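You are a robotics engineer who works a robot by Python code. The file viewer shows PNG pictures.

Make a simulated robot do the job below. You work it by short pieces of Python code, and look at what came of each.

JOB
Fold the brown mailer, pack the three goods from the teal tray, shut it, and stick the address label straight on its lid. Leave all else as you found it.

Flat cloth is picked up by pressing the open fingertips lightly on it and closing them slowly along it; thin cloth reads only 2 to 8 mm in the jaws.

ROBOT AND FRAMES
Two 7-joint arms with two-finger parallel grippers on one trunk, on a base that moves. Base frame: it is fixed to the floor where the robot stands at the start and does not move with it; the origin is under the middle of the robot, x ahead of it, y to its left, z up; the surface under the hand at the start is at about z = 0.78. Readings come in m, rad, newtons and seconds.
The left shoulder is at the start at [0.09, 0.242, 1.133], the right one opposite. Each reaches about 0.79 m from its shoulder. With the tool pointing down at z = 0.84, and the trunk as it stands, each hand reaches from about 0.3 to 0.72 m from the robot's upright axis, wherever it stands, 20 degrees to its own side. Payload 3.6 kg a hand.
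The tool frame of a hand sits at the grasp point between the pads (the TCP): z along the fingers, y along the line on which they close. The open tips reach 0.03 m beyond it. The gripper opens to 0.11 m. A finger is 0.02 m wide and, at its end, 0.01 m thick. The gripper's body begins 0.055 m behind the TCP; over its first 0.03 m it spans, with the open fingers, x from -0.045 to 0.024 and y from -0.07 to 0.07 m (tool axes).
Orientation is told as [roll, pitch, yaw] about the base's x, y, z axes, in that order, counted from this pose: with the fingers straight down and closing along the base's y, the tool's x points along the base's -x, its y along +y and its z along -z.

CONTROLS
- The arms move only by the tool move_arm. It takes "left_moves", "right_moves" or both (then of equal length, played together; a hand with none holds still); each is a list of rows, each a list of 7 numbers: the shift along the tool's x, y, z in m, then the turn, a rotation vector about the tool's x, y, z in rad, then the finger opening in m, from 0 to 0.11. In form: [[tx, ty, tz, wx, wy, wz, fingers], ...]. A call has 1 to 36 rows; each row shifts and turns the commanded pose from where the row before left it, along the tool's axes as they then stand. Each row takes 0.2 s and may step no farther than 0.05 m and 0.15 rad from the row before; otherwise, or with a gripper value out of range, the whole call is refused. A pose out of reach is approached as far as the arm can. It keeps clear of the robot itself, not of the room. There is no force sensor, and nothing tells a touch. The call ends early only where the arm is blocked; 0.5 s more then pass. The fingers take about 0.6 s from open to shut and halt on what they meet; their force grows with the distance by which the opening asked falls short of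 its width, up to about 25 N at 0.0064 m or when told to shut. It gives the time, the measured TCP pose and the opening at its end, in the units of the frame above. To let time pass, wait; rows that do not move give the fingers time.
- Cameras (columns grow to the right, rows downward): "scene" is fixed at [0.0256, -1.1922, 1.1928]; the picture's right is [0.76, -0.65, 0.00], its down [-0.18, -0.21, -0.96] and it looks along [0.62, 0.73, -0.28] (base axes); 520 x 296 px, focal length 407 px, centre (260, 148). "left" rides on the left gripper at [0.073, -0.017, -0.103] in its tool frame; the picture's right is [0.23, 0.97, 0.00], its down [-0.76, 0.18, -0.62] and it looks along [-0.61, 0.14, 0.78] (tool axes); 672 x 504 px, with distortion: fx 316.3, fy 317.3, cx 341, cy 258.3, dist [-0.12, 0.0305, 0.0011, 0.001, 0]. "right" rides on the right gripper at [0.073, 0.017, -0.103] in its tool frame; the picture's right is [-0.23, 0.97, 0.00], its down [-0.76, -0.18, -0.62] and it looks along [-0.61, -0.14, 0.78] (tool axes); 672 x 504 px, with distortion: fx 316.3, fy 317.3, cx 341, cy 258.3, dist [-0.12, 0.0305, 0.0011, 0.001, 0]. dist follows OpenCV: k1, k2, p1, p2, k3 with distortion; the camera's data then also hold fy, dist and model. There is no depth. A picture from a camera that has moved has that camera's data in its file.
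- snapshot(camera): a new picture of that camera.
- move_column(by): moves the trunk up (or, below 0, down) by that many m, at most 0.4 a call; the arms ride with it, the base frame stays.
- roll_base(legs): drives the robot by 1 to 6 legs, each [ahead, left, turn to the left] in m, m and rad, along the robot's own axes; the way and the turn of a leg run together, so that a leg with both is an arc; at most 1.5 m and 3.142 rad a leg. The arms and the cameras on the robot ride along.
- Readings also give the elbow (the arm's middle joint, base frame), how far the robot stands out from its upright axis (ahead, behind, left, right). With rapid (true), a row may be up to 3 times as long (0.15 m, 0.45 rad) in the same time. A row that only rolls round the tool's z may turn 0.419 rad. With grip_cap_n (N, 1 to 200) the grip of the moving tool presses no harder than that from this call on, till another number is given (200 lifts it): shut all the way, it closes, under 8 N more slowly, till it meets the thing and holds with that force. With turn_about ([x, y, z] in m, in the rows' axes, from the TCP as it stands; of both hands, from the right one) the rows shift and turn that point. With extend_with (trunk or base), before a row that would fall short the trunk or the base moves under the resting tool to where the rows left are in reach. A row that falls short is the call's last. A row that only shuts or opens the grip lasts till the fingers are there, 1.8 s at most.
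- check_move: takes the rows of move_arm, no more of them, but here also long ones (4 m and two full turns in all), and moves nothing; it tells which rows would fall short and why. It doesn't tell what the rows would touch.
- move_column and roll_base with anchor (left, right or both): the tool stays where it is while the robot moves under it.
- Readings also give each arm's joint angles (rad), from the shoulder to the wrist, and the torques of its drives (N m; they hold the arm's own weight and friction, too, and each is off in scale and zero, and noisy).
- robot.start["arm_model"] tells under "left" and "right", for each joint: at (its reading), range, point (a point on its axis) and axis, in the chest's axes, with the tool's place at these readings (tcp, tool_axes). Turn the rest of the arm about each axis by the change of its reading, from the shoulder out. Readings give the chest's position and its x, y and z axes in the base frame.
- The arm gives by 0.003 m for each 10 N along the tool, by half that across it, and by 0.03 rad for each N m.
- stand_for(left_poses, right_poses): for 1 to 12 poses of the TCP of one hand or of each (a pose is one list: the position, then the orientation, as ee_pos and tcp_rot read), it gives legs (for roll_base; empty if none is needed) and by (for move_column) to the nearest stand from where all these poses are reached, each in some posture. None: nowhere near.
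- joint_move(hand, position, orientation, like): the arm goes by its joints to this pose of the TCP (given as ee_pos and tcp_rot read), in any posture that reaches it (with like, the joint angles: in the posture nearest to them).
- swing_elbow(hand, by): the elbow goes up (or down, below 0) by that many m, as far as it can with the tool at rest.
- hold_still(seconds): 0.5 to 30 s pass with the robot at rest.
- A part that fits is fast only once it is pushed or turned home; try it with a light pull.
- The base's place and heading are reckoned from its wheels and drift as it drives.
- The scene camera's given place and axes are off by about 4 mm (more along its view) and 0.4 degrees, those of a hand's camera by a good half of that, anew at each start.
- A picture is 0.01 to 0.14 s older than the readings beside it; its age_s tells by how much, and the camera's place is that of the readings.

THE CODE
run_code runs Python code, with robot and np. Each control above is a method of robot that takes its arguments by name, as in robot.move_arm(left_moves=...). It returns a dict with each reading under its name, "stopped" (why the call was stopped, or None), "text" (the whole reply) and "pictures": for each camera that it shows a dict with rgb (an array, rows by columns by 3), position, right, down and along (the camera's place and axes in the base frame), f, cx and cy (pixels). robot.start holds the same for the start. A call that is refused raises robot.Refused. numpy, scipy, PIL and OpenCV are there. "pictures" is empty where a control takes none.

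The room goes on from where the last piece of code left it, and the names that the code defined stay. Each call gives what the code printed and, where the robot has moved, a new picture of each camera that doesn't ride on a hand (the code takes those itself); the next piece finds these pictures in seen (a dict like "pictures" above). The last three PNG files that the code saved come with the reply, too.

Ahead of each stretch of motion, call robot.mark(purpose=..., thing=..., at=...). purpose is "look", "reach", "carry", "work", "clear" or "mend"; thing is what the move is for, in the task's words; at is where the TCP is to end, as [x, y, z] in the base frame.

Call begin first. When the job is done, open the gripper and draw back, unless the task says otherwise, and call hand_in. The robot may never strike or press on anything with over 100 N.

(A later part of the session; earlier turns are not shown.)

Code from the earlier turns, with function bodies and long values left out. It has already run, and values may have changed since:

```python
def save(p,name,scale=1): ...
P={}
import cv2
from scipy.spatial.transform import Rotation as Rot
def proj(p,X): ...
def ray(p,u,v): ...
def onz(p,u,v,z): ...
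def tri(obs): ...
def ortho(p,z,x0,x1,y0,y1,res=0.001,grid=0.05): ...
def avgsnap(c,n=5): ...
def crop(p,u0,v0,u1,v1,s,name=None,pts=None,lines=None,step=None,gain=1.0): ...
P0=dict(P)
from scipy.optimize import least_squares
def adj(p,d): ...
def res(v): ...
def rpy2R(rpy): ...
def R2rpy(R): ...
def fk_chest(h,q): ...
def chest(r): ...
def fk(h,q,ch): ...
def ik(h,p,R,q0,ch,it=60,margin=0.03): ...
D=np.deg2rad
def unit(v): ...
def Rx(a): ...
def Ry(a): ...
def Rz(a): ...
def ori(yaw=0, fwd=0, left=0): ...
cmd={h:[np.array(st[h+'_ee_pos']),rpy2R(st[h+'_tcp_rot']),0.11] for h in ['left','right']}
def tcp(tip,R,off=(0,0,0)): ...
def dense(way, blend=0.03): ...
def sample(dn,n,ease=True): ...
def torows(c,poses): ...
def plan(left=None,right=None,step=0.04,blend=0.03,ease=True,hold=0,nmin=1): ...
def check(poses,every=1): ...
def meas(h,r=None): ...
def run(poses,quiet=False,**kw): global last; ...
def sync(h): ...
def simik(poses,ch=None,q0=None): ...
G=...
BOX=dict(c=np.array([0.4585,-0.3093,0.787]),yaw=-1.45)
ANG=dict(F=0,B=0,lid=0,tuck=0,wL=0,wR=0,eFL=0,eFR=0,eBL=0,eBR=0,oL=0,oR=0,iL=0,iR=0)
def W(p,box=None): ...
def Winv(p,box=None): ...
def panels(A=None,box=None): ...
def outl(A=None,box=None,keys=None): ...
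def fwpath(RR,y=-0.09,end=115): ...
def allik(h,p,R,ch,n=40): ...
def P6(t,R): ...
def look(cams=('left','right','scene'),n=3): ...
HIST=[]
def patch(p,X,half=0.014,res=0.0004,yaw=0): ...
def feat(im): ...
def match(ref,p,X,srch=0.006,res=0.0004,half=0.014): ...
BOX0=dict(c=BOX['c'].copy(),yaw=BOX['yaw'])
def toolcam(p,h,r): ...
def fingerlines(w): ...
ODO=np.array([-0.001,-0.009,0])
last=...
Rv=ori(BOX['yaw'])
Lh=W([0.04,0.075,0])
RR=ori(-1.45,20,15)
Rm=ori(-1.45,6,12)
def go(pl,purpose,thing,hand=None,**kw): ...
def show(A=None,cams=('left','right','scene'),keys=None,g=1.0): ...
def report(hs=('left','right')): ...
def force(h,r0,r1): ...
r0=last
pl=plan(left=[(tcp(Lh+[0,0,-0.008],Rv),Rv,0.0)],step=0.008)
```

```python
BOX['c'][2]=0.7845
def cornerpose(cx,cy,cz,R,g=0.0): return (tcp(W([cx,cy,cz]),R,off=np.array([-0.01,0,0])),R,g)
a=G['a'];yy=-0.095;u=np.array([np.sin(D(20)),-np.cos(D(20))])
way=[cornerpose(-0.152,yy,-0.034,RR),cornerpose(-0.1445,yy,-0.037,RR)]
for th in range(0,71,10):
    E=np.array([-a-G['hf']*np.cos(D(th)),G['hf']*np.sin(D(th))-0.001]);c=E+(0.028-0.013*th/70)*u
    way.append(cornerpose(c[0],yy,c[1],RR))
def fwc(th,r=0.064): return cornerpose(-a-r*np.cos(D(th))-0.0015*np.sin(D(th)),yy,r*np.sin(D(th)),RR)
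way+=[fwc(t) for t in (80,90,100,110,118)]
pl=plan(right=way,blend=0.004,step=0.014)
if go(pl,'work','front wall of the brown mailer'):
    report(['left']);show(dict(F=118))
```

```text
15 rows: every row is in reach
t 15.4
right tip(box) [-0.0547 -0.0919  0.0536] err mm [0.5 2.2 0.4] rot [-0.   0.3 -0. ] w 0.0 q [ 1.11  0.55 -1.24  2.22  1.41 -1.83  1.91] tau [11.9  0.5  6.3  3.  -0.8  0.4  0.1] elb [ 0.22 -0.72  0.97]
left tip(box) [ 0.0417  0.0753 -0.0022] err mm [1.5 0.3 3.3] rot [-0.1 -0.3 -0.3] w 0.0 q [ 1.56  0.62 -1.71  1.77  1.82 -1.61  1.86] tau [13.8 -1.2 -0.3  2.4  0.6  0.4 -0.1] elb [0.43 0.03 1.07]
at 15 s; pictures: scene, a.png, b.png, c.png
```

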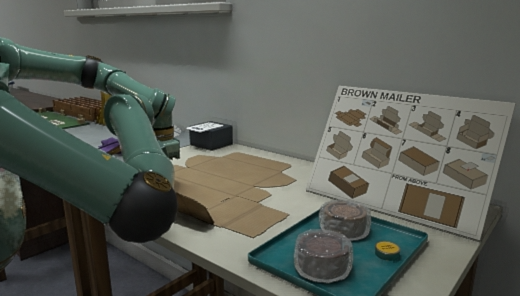

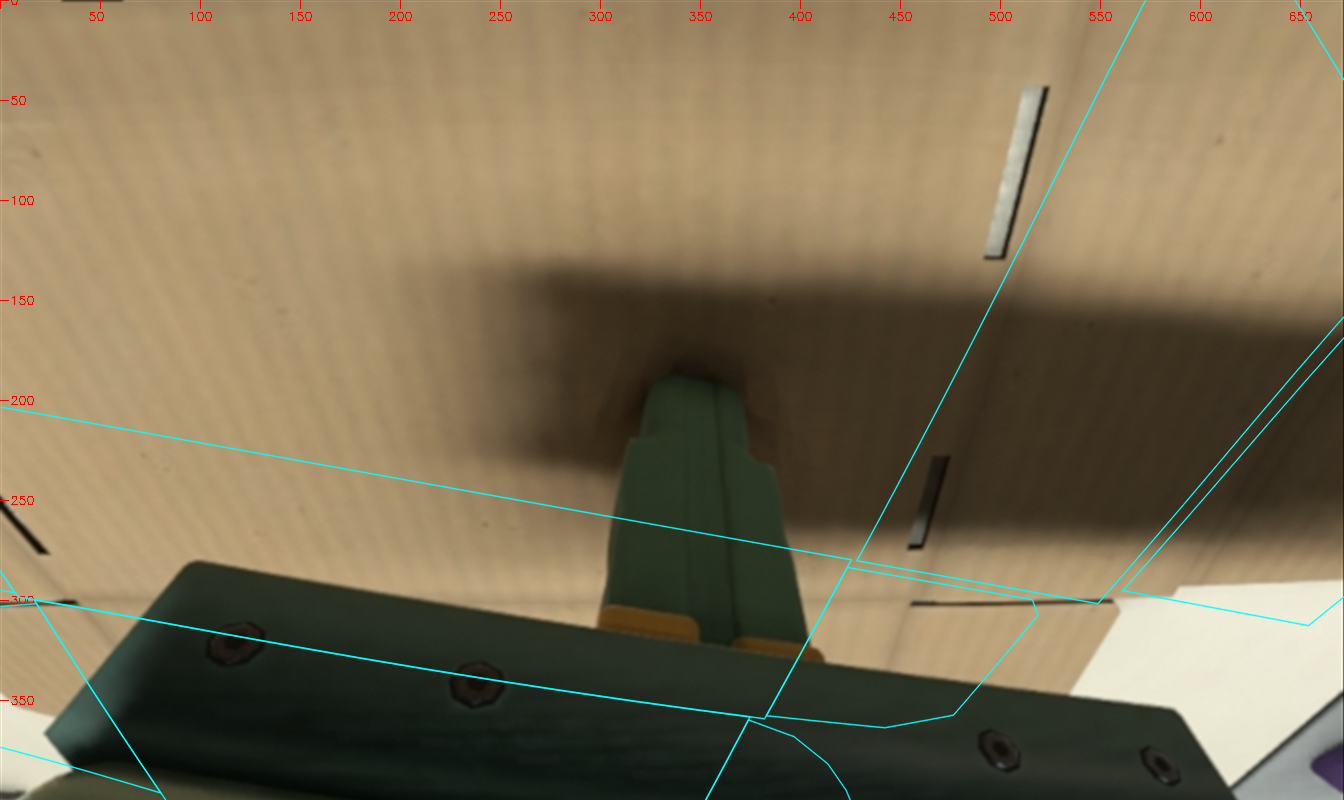

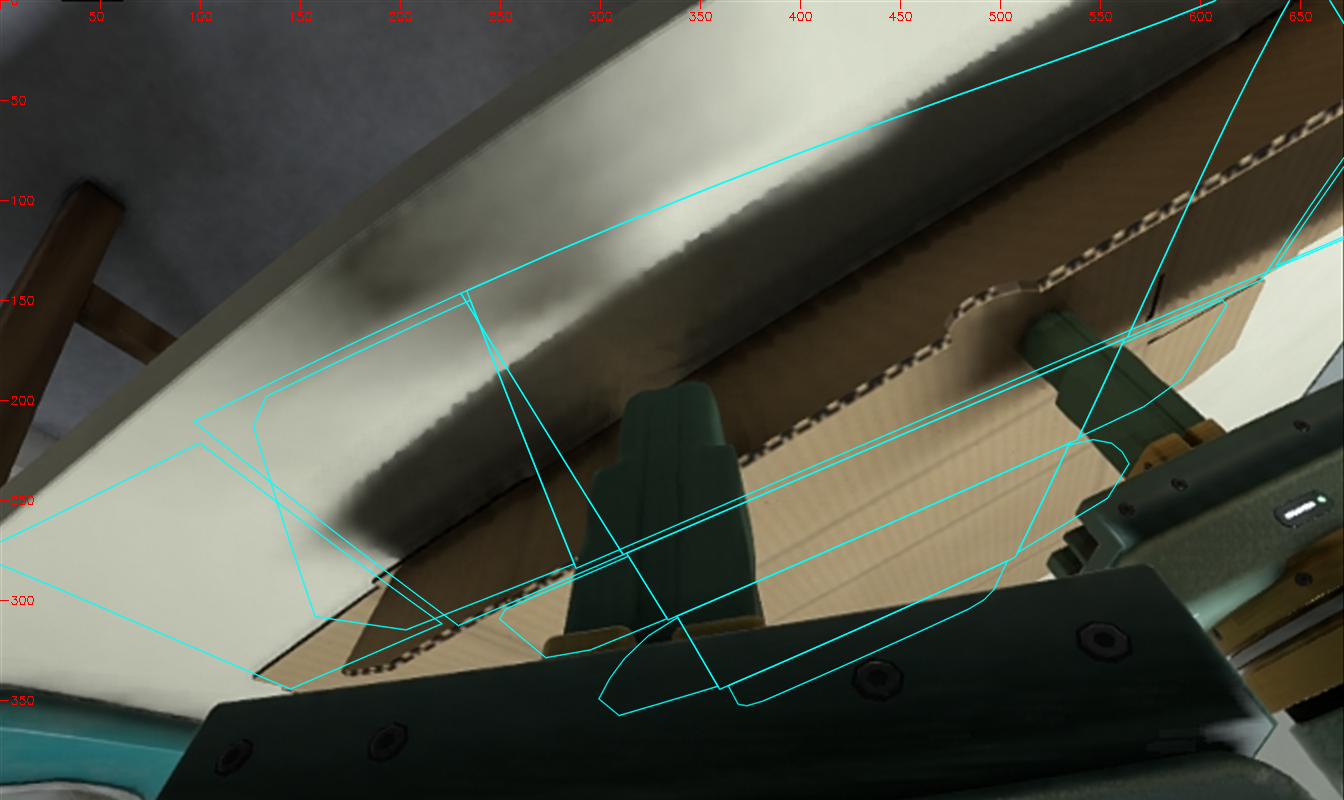

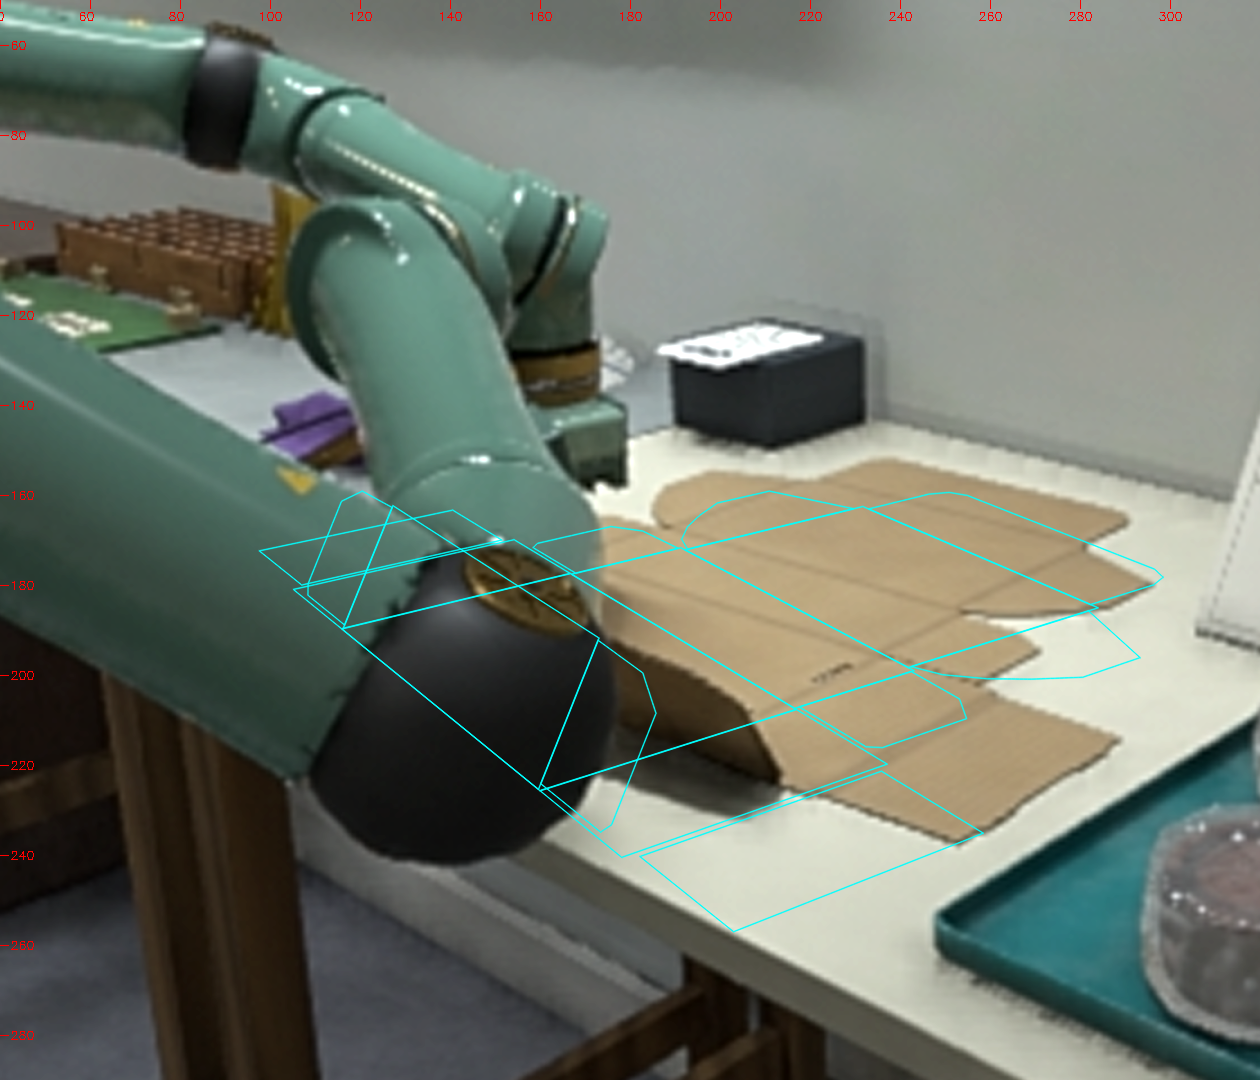

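```python
def fit(obs,free,A=None,box=None,verbose=True,pri=None):
    # obs: (pic, what, u, v); what = box point or (panel, vertex) or (panel,v0,v1) for a point on that edge
    A=dict(ANG,**(A or {}));box=dict(c=(box or BOX)['c'].copy(),yaw=(box or BOX)['yaw'])
    def unpack(v):
        a=dict(A);b=dict(c=box['c'].copy(),yaw=box['yaw'])
        for k,x in zip(free,v):
            if k in 'xyz': b['c']['xyz'.index(k)]+=x/1000
            elif k=='yaw': b['yaw']+=x
            else: a[k]+=x
        return a,b
    def res(v):
        a,b=unpack(v);pn=panels(a,b);r=[]
        for p,w,uu,vv in obs:
            if isinstance(w[0],str) and len(w)==3:
                q=proj(p,np.linspace(pn[w[0]][w[1]],pn[w[0]][w[2]],30));i=min(np.argmin(np.linalg.norm(q-[uu,vv],axis=1)),28)
                t=unit(q[i+1]-q[i]);r+=[t[0]*(vv-q[i][1])-t[1]*(uu-q[i][0]),0]
            else:
                X=pn[w[0]][w[1]] if isinstance(w[0],str) else W(w,b)
                r+=list(proj(p,X)[0]-[uu,vv])
        return np.r_[r,1e-3*v]
    o=least_squares(res,np.zeros(len(free)));a,b=unpack(o.x)
    if verbose: print('c',b['c'].round(4),'yaw',round(b['yaw'],2),{k:round(a[k],1) for k in free if k in a},'res',res(o.x)[:2*len(obs)].reshape(-1,2).round(1).tolist())
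    return a,b
Lp,Rp_,Sp=P['left'],P['right'],P['scene']
obsL=[(Lp,(-0.053,0.128,0),517,43),(Lp,(-0.023,0.128,0),497,129),(Lp,(0.023,0.128,0),470,228),(Lp,(0.053,0.128,0),458,273),(Lp,(0.053,-0.128,0),22,277)]
obsS=[(Sp,('iR',1),253,237),(Sp,('iR',2),288.5,214.5),(Sp,('eBR',3),271,194.5),(Sp,('wR',5),296.5,180)]
fit(obsL,['x','y','z','yaw']);fit(obsS,['x','y','yaw'])
a_,b_=fit(obsL+obsS+[(Sp,('eFR',3),206,207.5),(Rp_,('F',1,2),450,177),(Rp_,('F',1,2),600,98)],['x','y','yaw','F'],A=dict(F=60))
print(force('left',r0,last))
crop(Rp_,0,0,672,400,2,'b.png',lines=outl(a_,b_));crop(Sp,140,120,320,260,7,'c.png',lines=outl(a_,b_),gain=1.3)
```

```text
c [ 0.4991 -0.313   0.7896] yaw 12.51 {} res [[-0.2, 0.6], [-0.7, 0.2], [1.3, -1.6], [0.2, 0.6], [-0.5, 0.1]]
c [ 0.5044 -0.3119  0.7845] yaw 12.37 {} res [[-0.1, 0.2], [0.2, -0.2], [-0.2, -0.2], [0.1, 0.1]]
c [ 0.4993 -0.3114  0.7845] yaw 12.13 {'F': np.float64(62.1)} res [[-2.6, 4.1], [-2.5, 0.0], [-0.0, -4.8], [-0.9, -3.7], [7.1, -5.8], [-2.6, 1.1], [-1.7, 0.6], [-1.8, 0.4], [-1.1, 0.7], [-4.6, -1.3], [-4.8, 0.0], [4.3, 0.0]]
[2.88243543 0.73794803 5.99249464]
at 15 s; pictures: b.png, c.png
```

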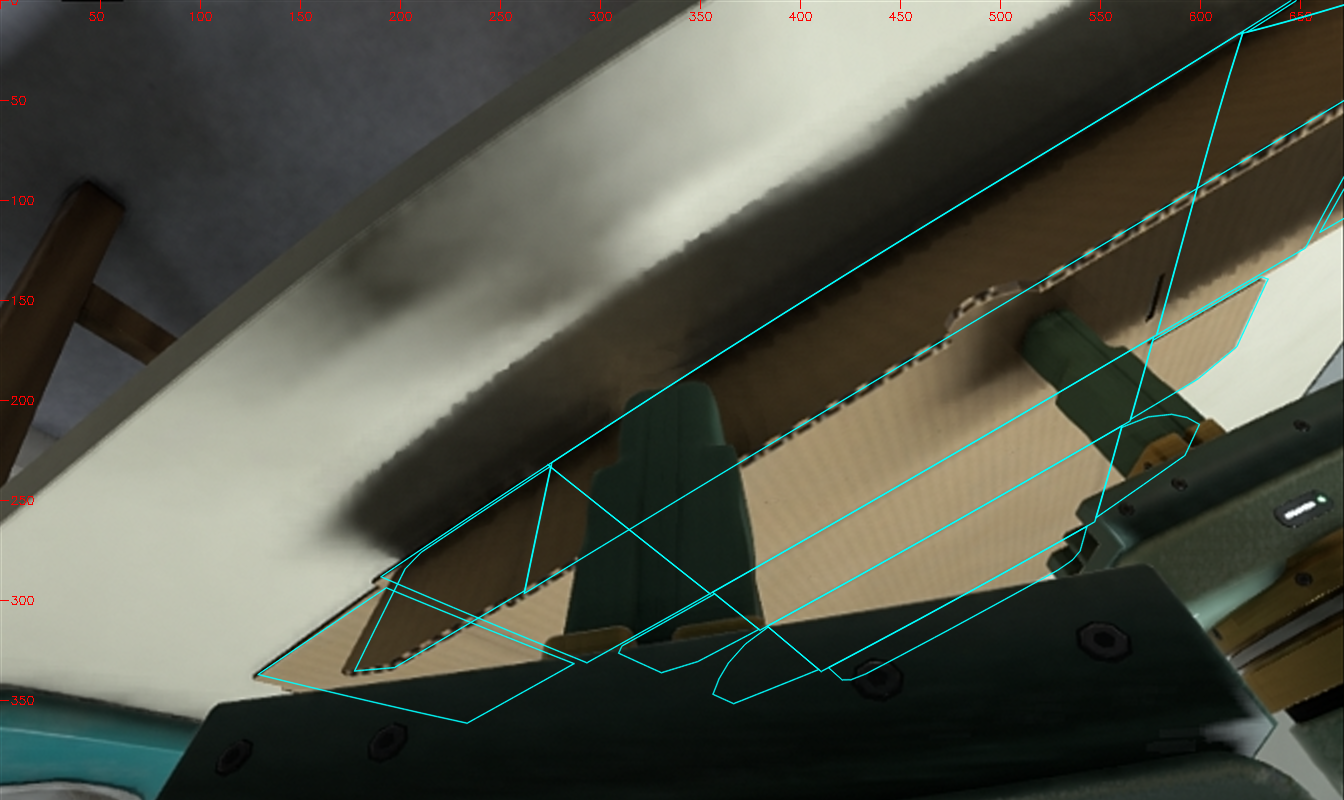

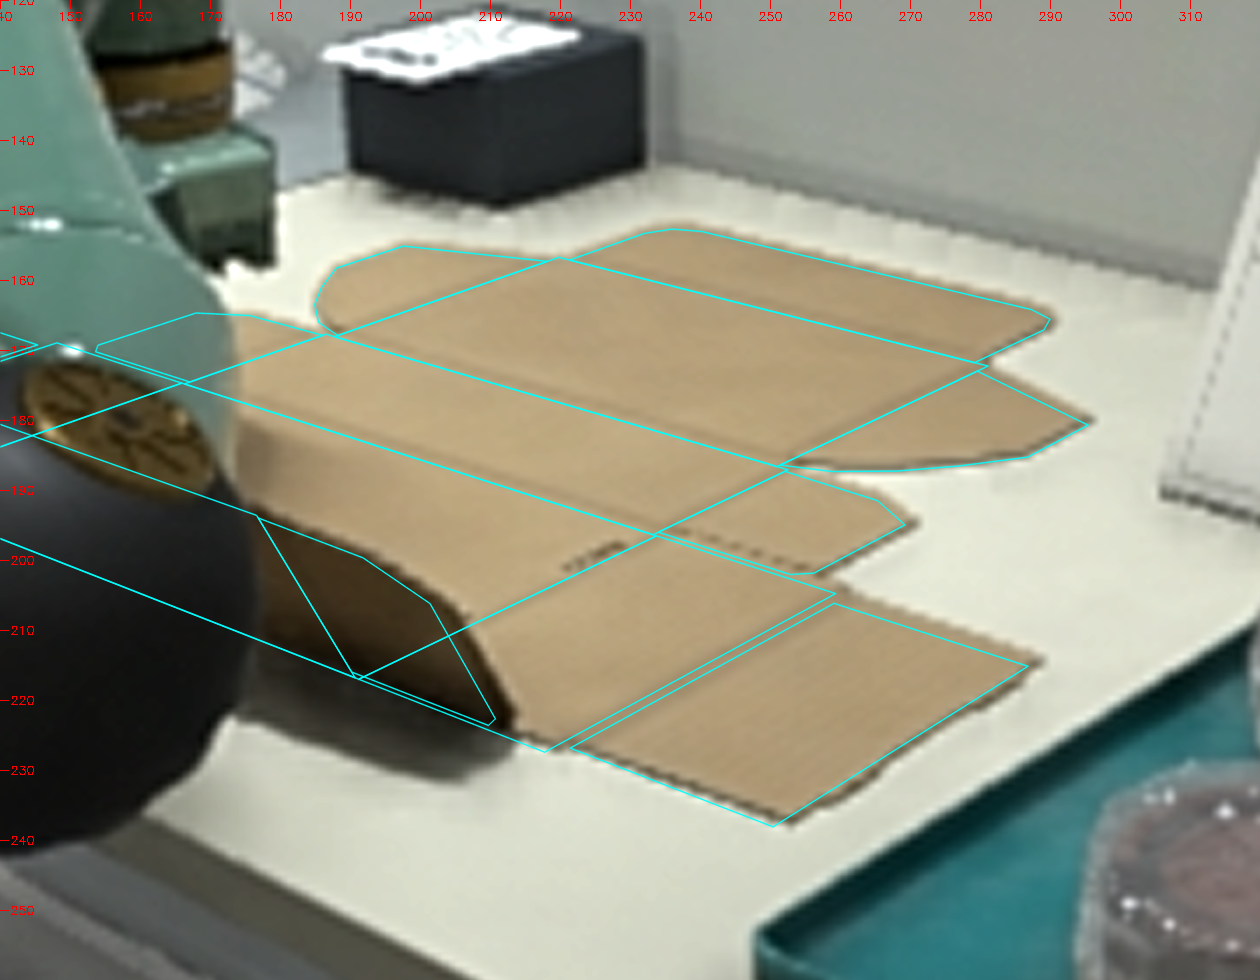

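```python
BOX=dict(c=np.array([0.501,-0.312,0.7845]),yaw=12.3)
report()
p,R,g=cmd['left']
go(plan(left=[(p+[0,0,-0.005],R,g)],step=0.008),'work','base of the brown mailer (hold down)');print(force('left',r0,last))
yy=-0.072
RR=Rz(13)@ori(0,20,15)
way=[fwc(72,0.066),fwc(80,0.067)]+[fwc(t,0.067) for t in (90,100,110,120)]
way[0]=(way[0][0],Rz(5)@ori(0,20,15),0);way[1]=(way[1][0],Rz(9)@ori(0,20,15),0)
pl=plan(right=way,blend=0.004,step=0.012)
if go(pl,'work','front wall of the brown mailer'):
    report(['left']);print(force('left',r0,last));show(dict(F=120))
```

```text
left tip(box) [ 0.0146  0.0664 -0.0022] err mm [1.5 0.3 3.3] rot [-0.1 -0.3 -0.3] w 0.0 q [ 1.56  0.62 -1.71  1.77  1.82 -1.61  1.86] tau [13.8 -1.2 -0.3  2.4  0.6  0.4 -0.1] elb [0.43 0.03 1.07]
right tip(box) [-0.1188 -0.0732  0.0536] err mm [0.5 2.2 0.4] rot [-0.   0.3 -0. ] w 0.0 q [ 1.11  0.55 -1.24  2.22  1.41 -1.83  1.91] tau [11.9  0.5  6.3  3.  -0.8  0.4  0.1] elb [ 0.22 -0.72  0.97]
1 rows: every row is in reach
t 15.9
left tip(box) [ 0.0146  0.0664 -0.0023] err mm [1.4 0.3 8.2] rot [-0.1 -0.6 -0.3] w 0.0 q [ 1.56  0.61 -1.71  1.77  1.81 -1.61  1.86] tau [ 6.6 -2.2 -2.7  2.5  0.8  0.9 -0.1] elb [0.43 0.03 1.07]
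[ 3.53658444  3.53300895 18.38053972]
11 rows: every row is in reach
t 18.5
right tip(box) [-0.053  -0.0703  0.0557] err mm [-1.6  0.5  0.9] rot [0.1 0.1 0.2] w 0.0 q [ 1.15  0.43 -1.16  1.93  1.5  -1.72  1.42] tau [13.3  0.9  6.1  2.  -0.9 -0.   0.1] elb [ 0.25 -0.7   0.97]
left tip(box) [ 0.0145  0.0664 -0.0023] err mm [1.3 0.3 8.2] rot [-0.1 -0.7 -0.3] w 0.0 q [ 1.56  0.61 -1.71  1.78  1.81 -1.61  1.87] tau [ 7.2 -2.4 -2.5  2.5  1.   0.7 -0.1] elb [0.43 0.03 1.07]
[ 4.17010794  2.71718843 16.60092885]
at 18 s; pictures: scene, a.png, b.png, c.png
```

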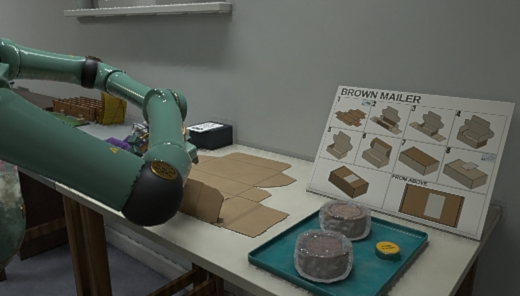

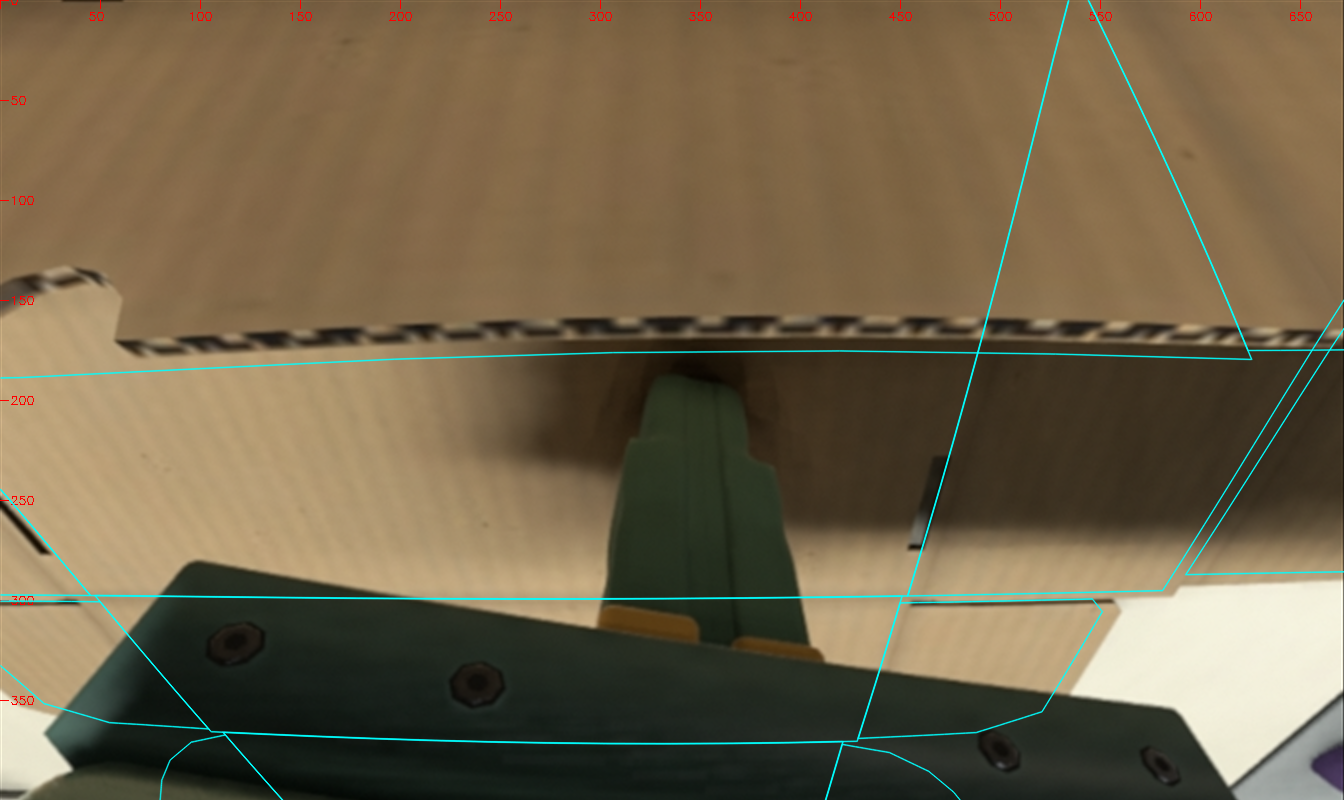

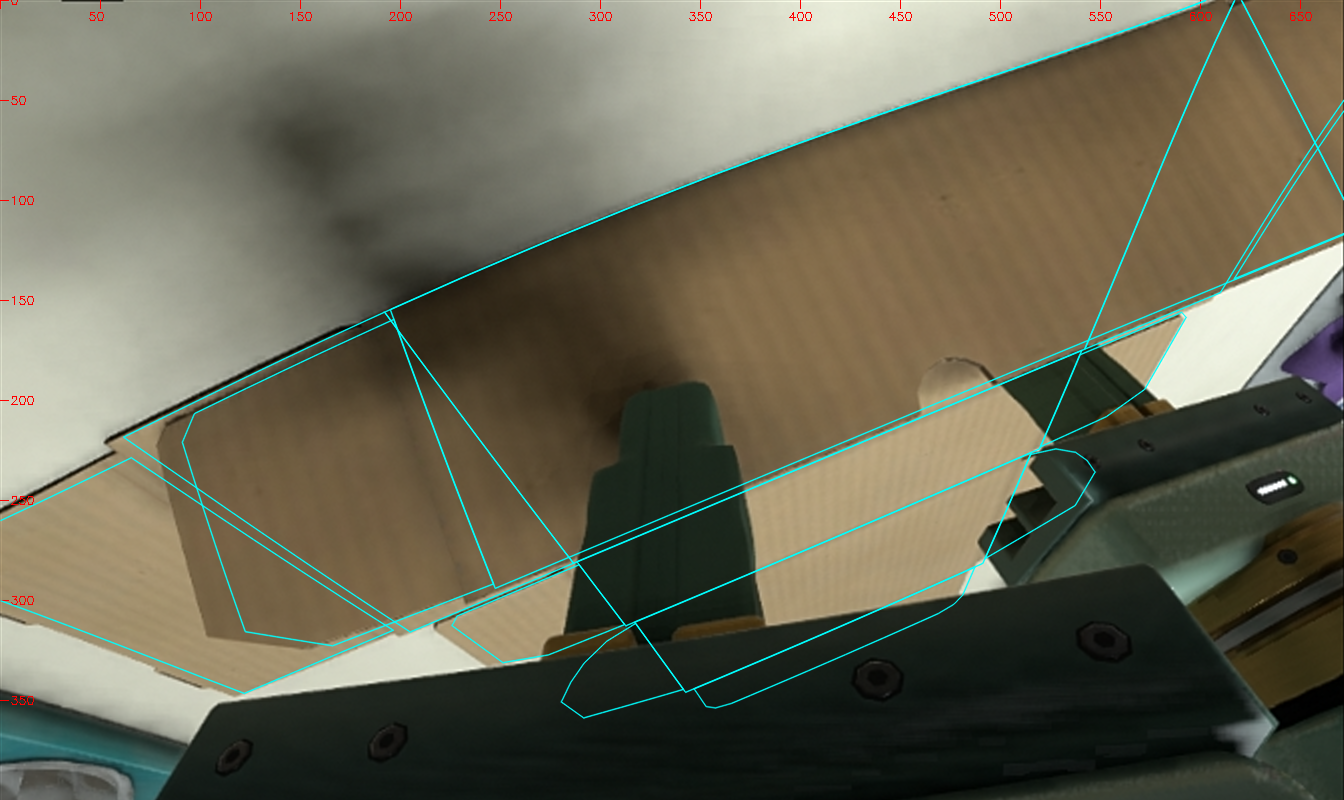

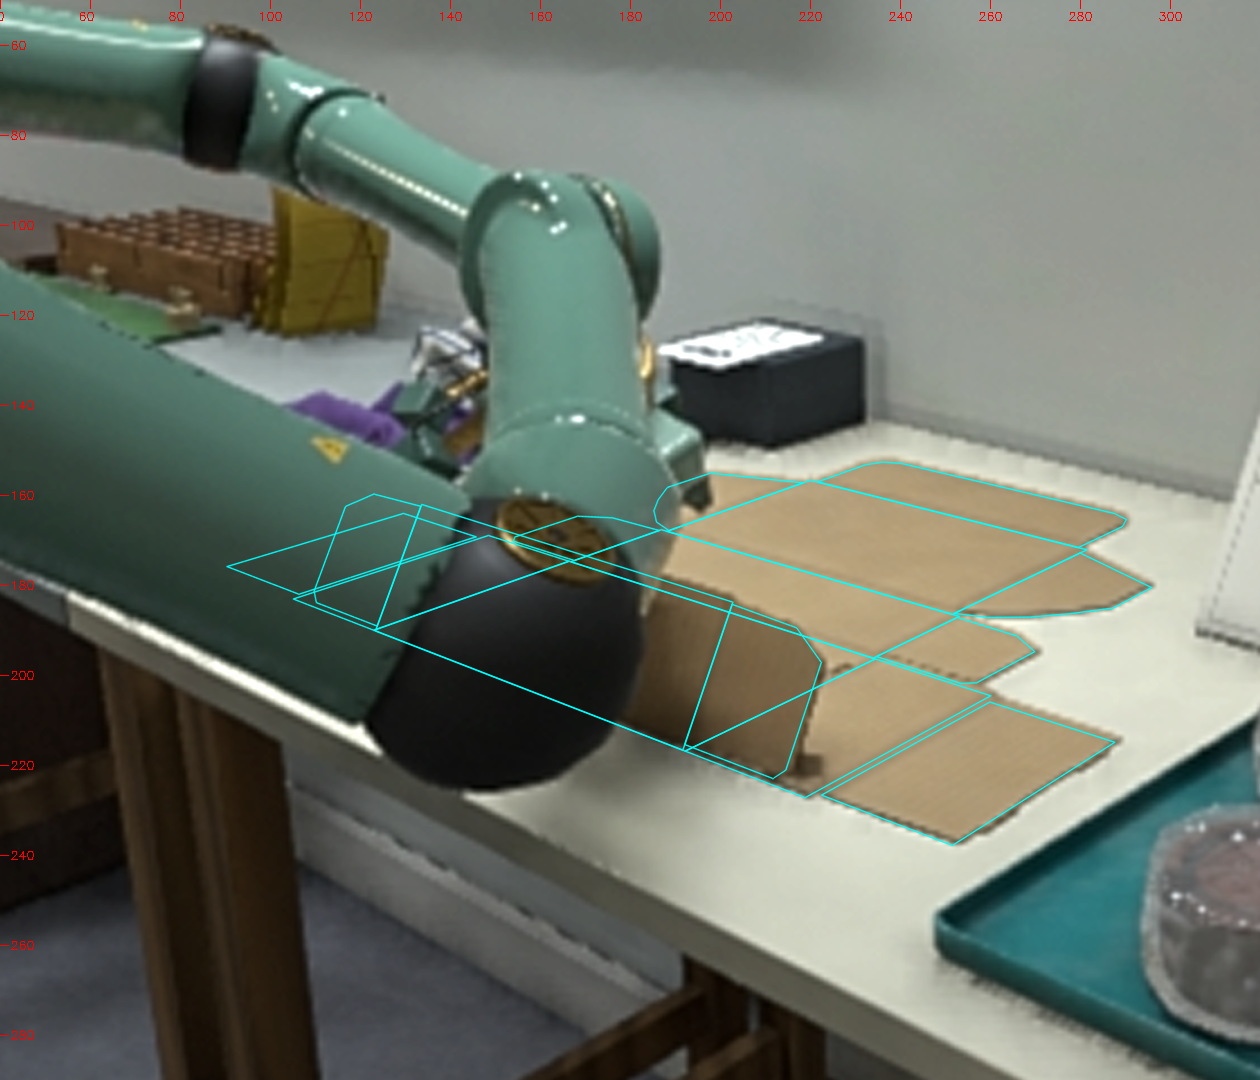

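```python
rA=last
pl=plan(right=[fwc(t,0.067) for t in (110,100,90,82)],blend=0.004,step=0.016)
if go(pl,'clear','front wall of the brown mailer'):
    report(['left']);print(force('left',r0,last));show(dict(F=90),cams=('left','right','scene'))
```

```text
3 rows: every row is in reach
t 19.4
right tip(box) [-0.096  -0.07    0.0633] err mm [-1.8  0.8  0.2] rot [ 0.1 -0.2  0.1] w 0.0 q [ 1.14  0.52 -1.18  2.11  1.51 -1.76  1.54] tau [12.8  0.8  5.7  2.4 -0.2  0.1  0.1] elb [ 0.24 -0.72  0.98]
left tip(box) [ 0.0145  0.0664 -0.0023] err mm [1.3 0.3 8.2] rot [-0.1 -0.6 -0.3] w 0.0 q [ 1.56  0.62 -1.71  1.78  1.81 -1.61  1.87] tau [ 7.7 -2.7 -2.5  2.5  0.9  0.7 -0.1] elb [0.43 0.03 1.07]
[ 3.85187391  2.9357352  16.51033621]
at 19 s; pictures: scene, a.png, b.png, c.png
```

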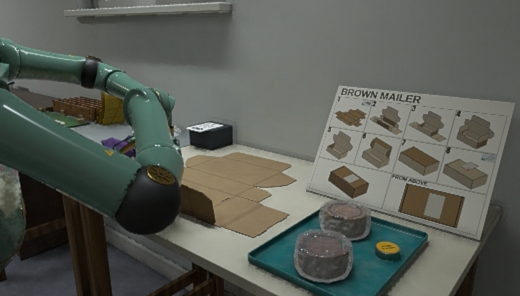

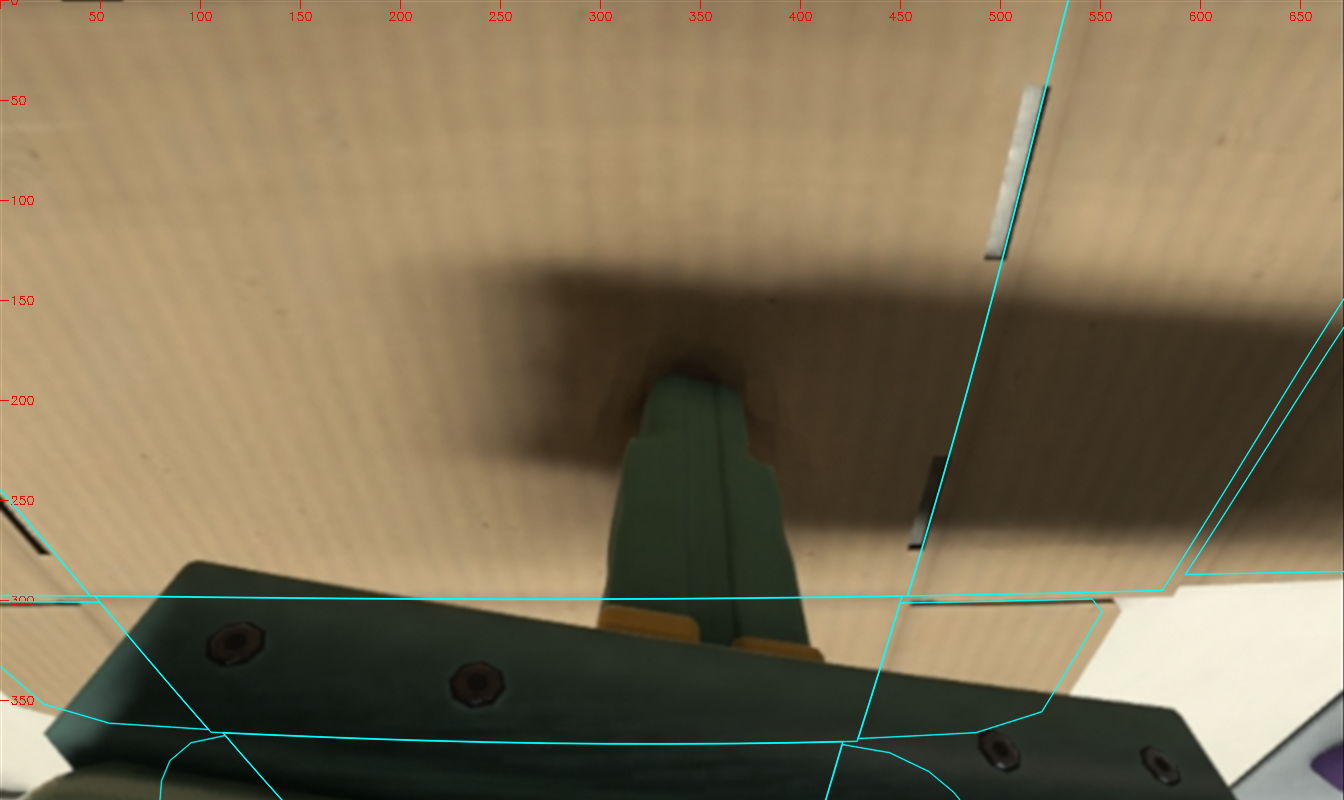

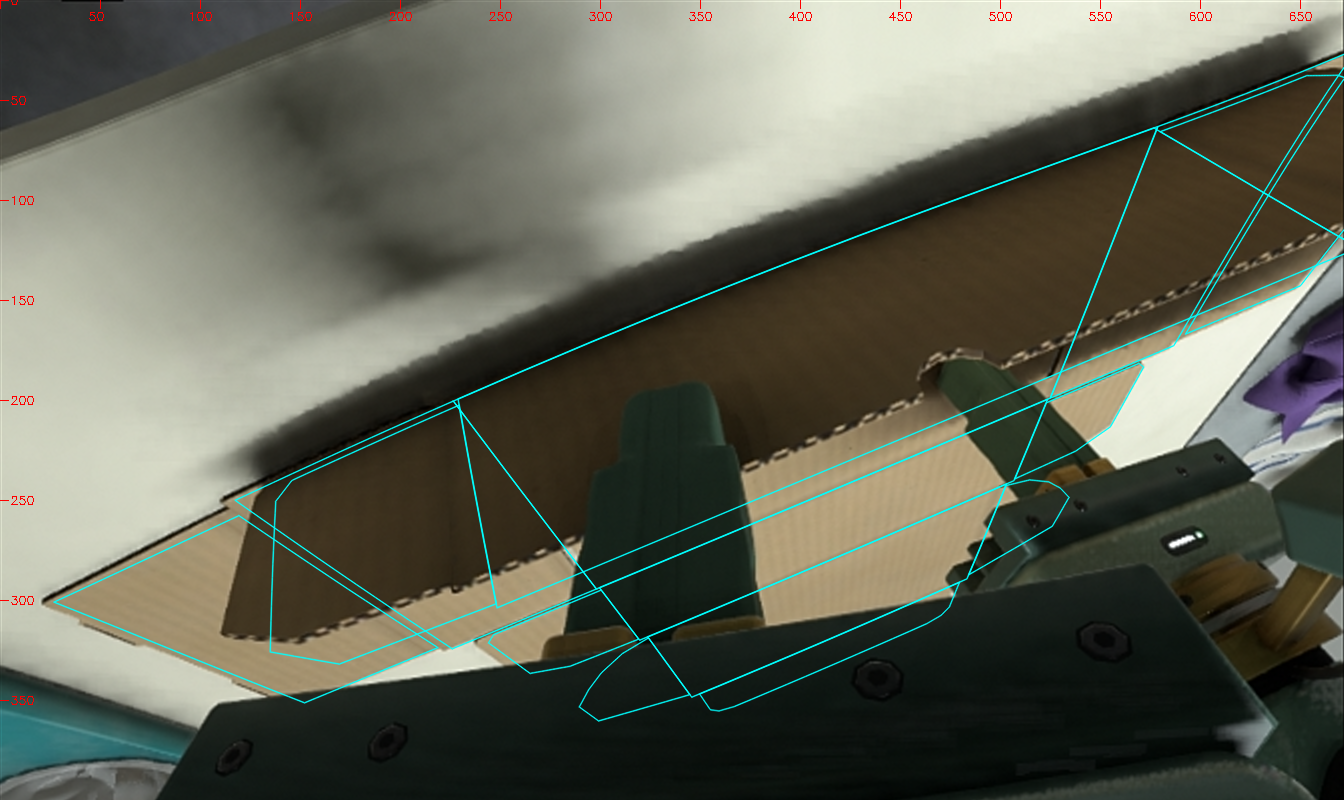

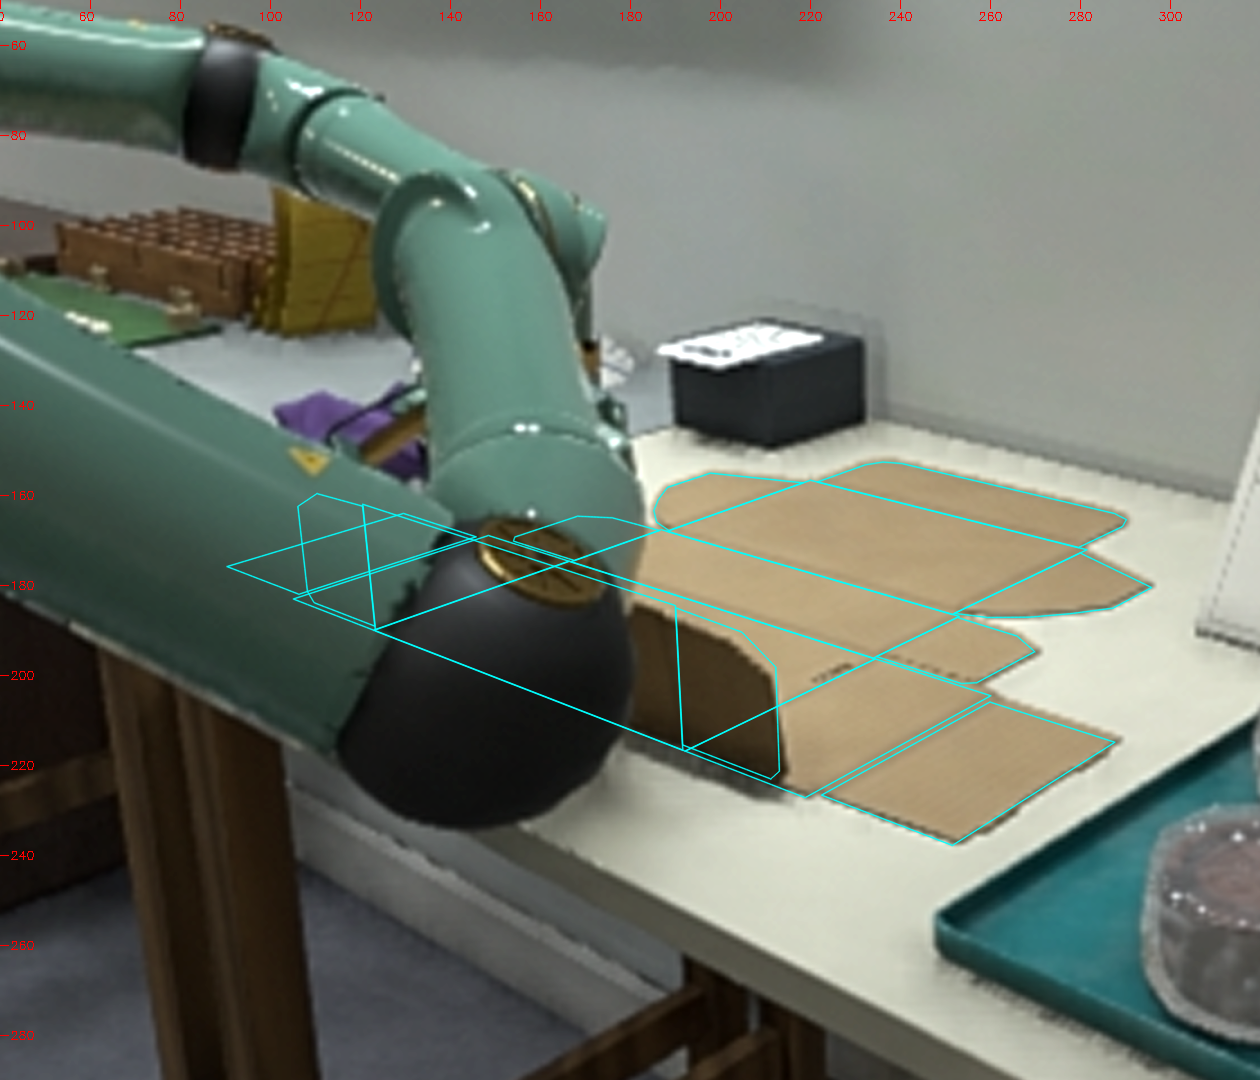

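```python
GP=dict(xf=0.1535,ye=0.1995,wi=0.0678,yt=0.3007,ytab=0.303,yw=0.197,tw=0.118,xt=0.3735,s0=0.1258,s1=0.1303,sx0=0.0228,sx1=0.0532,wo=0.0745)
def edge_samples(front=True):
    E=[] # (param, axis, sign, other coordinate, outward sign along axis)
    for sy in (1,-1):
        if front:
            E+=[('xf',0,-1,sy*y,-1) for y in np.linspace(0.025,0.12,8)]
            E+=[('ye',1,sy,x,sy) for x in np.linspace(-0.133,-0.09,5)]
        E+=[('ye',1,sy,x,sy) for x in np.linspace(0.09,0.133,5)]
        for sx in (1,-1):
            E+=[('wi',0,sx,sy*y,sx) for y in np.linspace(0.228,0.293,6)]
            E+=[('wo',0,sx,sy*y,sx) for y in (0.206,0.209)]
            E+=[('ytab',1,sy,sx*x,sy) for x in (0.031,0.038,0.045)]
            E+=[('yt',1,sy,sx*x,sy) for x in (0.004,0.012,0.061)]
            E+=[('s0',1,sy,sx*x,sy) for x in (0.028,0.035,0.041,0.048)]+[('s1',1,sy,sx*x,-sy) for x in (0.028,0.035,0.041,0.048)]
            E+=[('sx0',0,sx,sy*0.128,sx),('sx1',0,sx,sy*0.128,-sx)]*2
        E+=[('yw',1,sy,x,sy) for x in np.linspace(0.232,0.258,4)]
        E+=[('tw',1,sy,x,sy) for x in np.linspace(0.31,0.345,4)]
        E+=[('xt',0,1,sy*y,1) for y in np.linspace(0.01,0.085,5)]
    return E
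def ept(e,gp):
    x=np.zeros(3);x[e[1]]=e[2]*gp[e[0]];x[1-e[1]]=e[3];n=np.zeros(3);n[e[1]]=e[4];return x,n
def find_edges(p,box,front,gp,rngm=0.005):
    out=[];img=p['rgb'].astype(np.float32);H,Wd=img.shape[:2]
    for e in edge_samples(front):
        x,n=ept(e,gp);t=np.array([-n[1],n[0],0]);s=np.arange(-rngm-0.002,rngm+0.0031,0.0002)
        prof=0;ok=True
        for k in (-1,0,1):
            X=W(x+s[:,None]*n+k*0.0006*t,box)
            if ((X-p['position'])@p['along']).min()<0.03: ok=False;break
            uv=proj(p,X).astype(np.float32)
            if uv.min()<3 or uv[:,0].max()>Wd-3 or uv[:,1].max()>H-3: ok=False;break
            prof=prof+cv2.remap(img,uv[None,:,0],uv[None,:,1],cv2.INTER_LINEAR)[0]/3
        if not ok: continue
        c=prof[:8].mean(0)
        if not(c[0]>c[1]*1.06 and c[1]>c[2]*1.12 and c[0]>40): continue
        d=np.linalg.norm(prof-c,axis=1)/np.linalg.norm(c)
        idx=np.where(d>0.2)[0]
        if len(idx)==0 or idx[0]<9: continue
        j=idx[0]
        while j+1<len(d) and d[j+1]>d[j]+0.004: j+=1
        if e[0][0]!='s' and prof[min(j+10,len(d)-1)][1]>prof[min(j+10,len(d)-1)][0]*1.15: continue
        i=j
        while d[i]>d[j]/2: i-=1
        ss=s[i]+0.0002*(d[j]/2-d[i])/(d[i+1]-d[i])
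        out.append((e,proj(p,W(x+ss*n,box))[0]))
    return out
def mount(p,d):
    # d in camera axes
    B=np.array([p['right'],p['down'],p['along']]).T
    return adj(p,np.r_[B@d[:3],B@d[3:]])
print([list(h) for h in HIST])
V=[('right',P0['right'],0,True),('left',P0['left'],0,True),('left',HIST[0]['left'],1,True),('right',HIST[0]['right'],1,True),('right',HIST[1]['right'],1,True),('left',HIST[2]['left'],1,True),('right',HIST[2]['right'],1,True),('left',HIST[3]['left'],1,True),('left',HIST[4]['left'],2,False),('right',HIST[5]['right'],2,False),('right',HIST[6]['right'],2,False)]
gk=list(GP)
fing={'left':[((0.01,-1),(220.8,165.0)),((-0.01,-1),(220.5,203.0)),((0.01,1),(464.3,217.2)),((-0.01,1),(448.2,248.0))],
      'right':[((0.01,-1),(221.8,218.7)),((-0.01,-1),(236.8,249.7)),((0.01,1),(457.5,169.0)),((-0.01,1),(457.8,207.5))]}
def nomcam(h):
    s=1 if h=='left' else -1;q=dict(P0[h]);q['position']=np.array([0.073,-0.017*s,-0.103])
    al=unit([-0.6078,0.1415*s,0.7814]);rt=unit([0.227*s,0.9739,0]);q['along']=al;q['right']=unit(rt-al*(rt@al));q['down']=np.cross(al,q['right']);return q
B0=[np.r_[BOX0['c'][:2],BOX0['yaw']],np.r_[BOX0['c'][:2]+ODO[:2],BOX0['yaw']],np.r_[0.501,-0.312,12.3]]
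def unp(v):
    m={'left':v[0:6],'right':v[6:12]};z=0.786+v[12];bs=[dict(c=np.r_[B0[i][:2]+v[13+3*i:15+3*i],z],yaw=B0[i][2]+v[15+3*i]*57.3) for i in range(3)]
    gp={k:GP[k]+v[22+i] for i,k in enumerate(gk)};n=22+len(gk);fg=v[n:n+3];nz=v[n+3:].reshape(-1,6)
    return m,bs,gp,fg,nz
v=np.zeros(22+len(gk)+3+6*len(V))
for it in range(3):
    m,bs,gp,fg,nz=unp(v)
    EO=[find_edges(mount(p,m[c]+nz[i]),bs[b],fr,gp,0.005 if it==0 else 0.003) for i,(c,p,b,fr) in enumerate(V)]
    print([len(e) for e in EO])
    def res(v):
        m,bs,gp,fg,nz=unp(v);r=[]
        for i,(c,p,b,fr) in enumerate(V):
            if not EO[i]: continue
            q=mount(p,m[c]+nz[i]);xs=np.array([ept(e,gp)[0] for e,_ in EO[i]]);ts=np.array([[0,1,0] if e[1]==0 else [1,0,0] for e,_ in EO[i]])
            u0=proj(q,W(xs,bs[b]));u1=proj(q,W(xs+0.001*ts,bs[b]));t=u1-u0;t/=np.linalg.norm(t,axis=1)[:,None]
            d=np.array([uv for _,uv in EO[i]])-u0;e=(t[:,0]*d[:,1]-t[:,1]*d[:,0])/0.5
            r+=list(np.sign(e)*np.sqrt(2*np.log1p(e*e/2)))
        for h in fing:
            q=mount(nomcam(h),m[h])
            for (x,s),uv in fing[h]: r+=list((proj(q,[x*(1+fg[2]*100),s*(0.055+fg[0]),0.03+fg[1]])[0]-uv)/0.7)
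        sg=np.array([0.0025,0.0025,0.004,0.004,0.004,0.004])
        r+=list(m['left']/sg)+list(m['right']/sg)+list((nz/np.array([0.001]*3+[0.002]*3)).ravel())+list(fg/[0.003,0.002,0.001])+list(v[22:22+len(gk)]/0.003)
        return np.array(r)
    o=least_squares(res,v,x_scale=0.001);v=o.x
m,bs,gp,fg,nz=unp(v)
print(o.cost,{k:(x*1000).round(1) for k,x in m.items()},bs,{k:round(x,4) for k,x in gp.items()},fg*1000,(nz*1000).round(1),sep='\n')
```

```text
[['left', 'right', 'scene'], ['left', 'right', 'scene'], ['left', 'right', 'scene'], ['left'], ['left', 'right', 'scene'], ['left', 'right', 'scene'], ['left', 'right', 'scene']]
[98, 40, 100, 59, 90, 29, 35, 16, 35, 36, 59]
[112, 44, 98, 61, 89, 35, 38, 33, 38, 42, 61]
[112, 45, 99, 61, 88, 35, 43, 33, 38, 42, 59]
250.1480489485014
{'left': array([-2. , -1.2,  4.6, -1.6,  3. ,  1.8]), 'right': array([ 1.4, -1.9, -0.2, -2. ,  0.7, -1.3])}
[{'c': array([ 0.45927279, -0.31124926,  0.78400121]), 'yaw': np.float64(-1.550233875206218)}, {'c': array([ 0.45901919, -0.31636911,  0.78400121]), 'yaw': np.float64(-1.8053555281554328)}, {'c': array([ 0.5019153 , -0.31364912,  0.78400121]), 'yaw': np.float64(12.08275343219117)}]
{'xf': np.float64(0.1546), 'ye': np.float64(0.202), 'wi': np.float64(0.0699), 'yt': np.float64(0.3024), 'ytab': np.float64(0.3035), 'yw': np.float64(0.1962), 'tw': np.float64(0.1196), 'xt': np.float64(0.3731), 's0': np.float64(0.1268), 's1': np.float64(0.1313), 'sx0': np.float64(0.0237), 'sx1': np.float64(0.0543), 'wo': np.float64(0.0752)}
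[ 1.40629006 -1.60442893 -0.44409157]
[[-0.2  0.4  0.  -0.1  0.2  0.5]
 [ 0.3 -0.1 -0.2  0.   0.   0.3]
 [ 0.9 -0.3  0.6  0.5  0.2 -0.3]
 [ 0.2 -0.1 -0.   0.5 -0.5 -0.1]
 [ 0.1 -0.2 -0.1 -0.7 -0.   0.9]
 [ 0.3 -0.6 -0.9 -0.9  1.5  1.8]
 [-0.5  0.7  0.7 -1.6 -0.2 -0.3]
 [-0.6 -0.7  1.  -0.6  0.6 -0.2]
 [ 0.3  0.4 -0.7  1.1 -0.8  0.5]
 [ 0.3 -0.2 -0.6  1.   0.9 -2. ]
 [-0.4  0.8  0.4 -0.8 -0.8  1.3]]
at 19 s; pictures: none, as the robot has not moved
```

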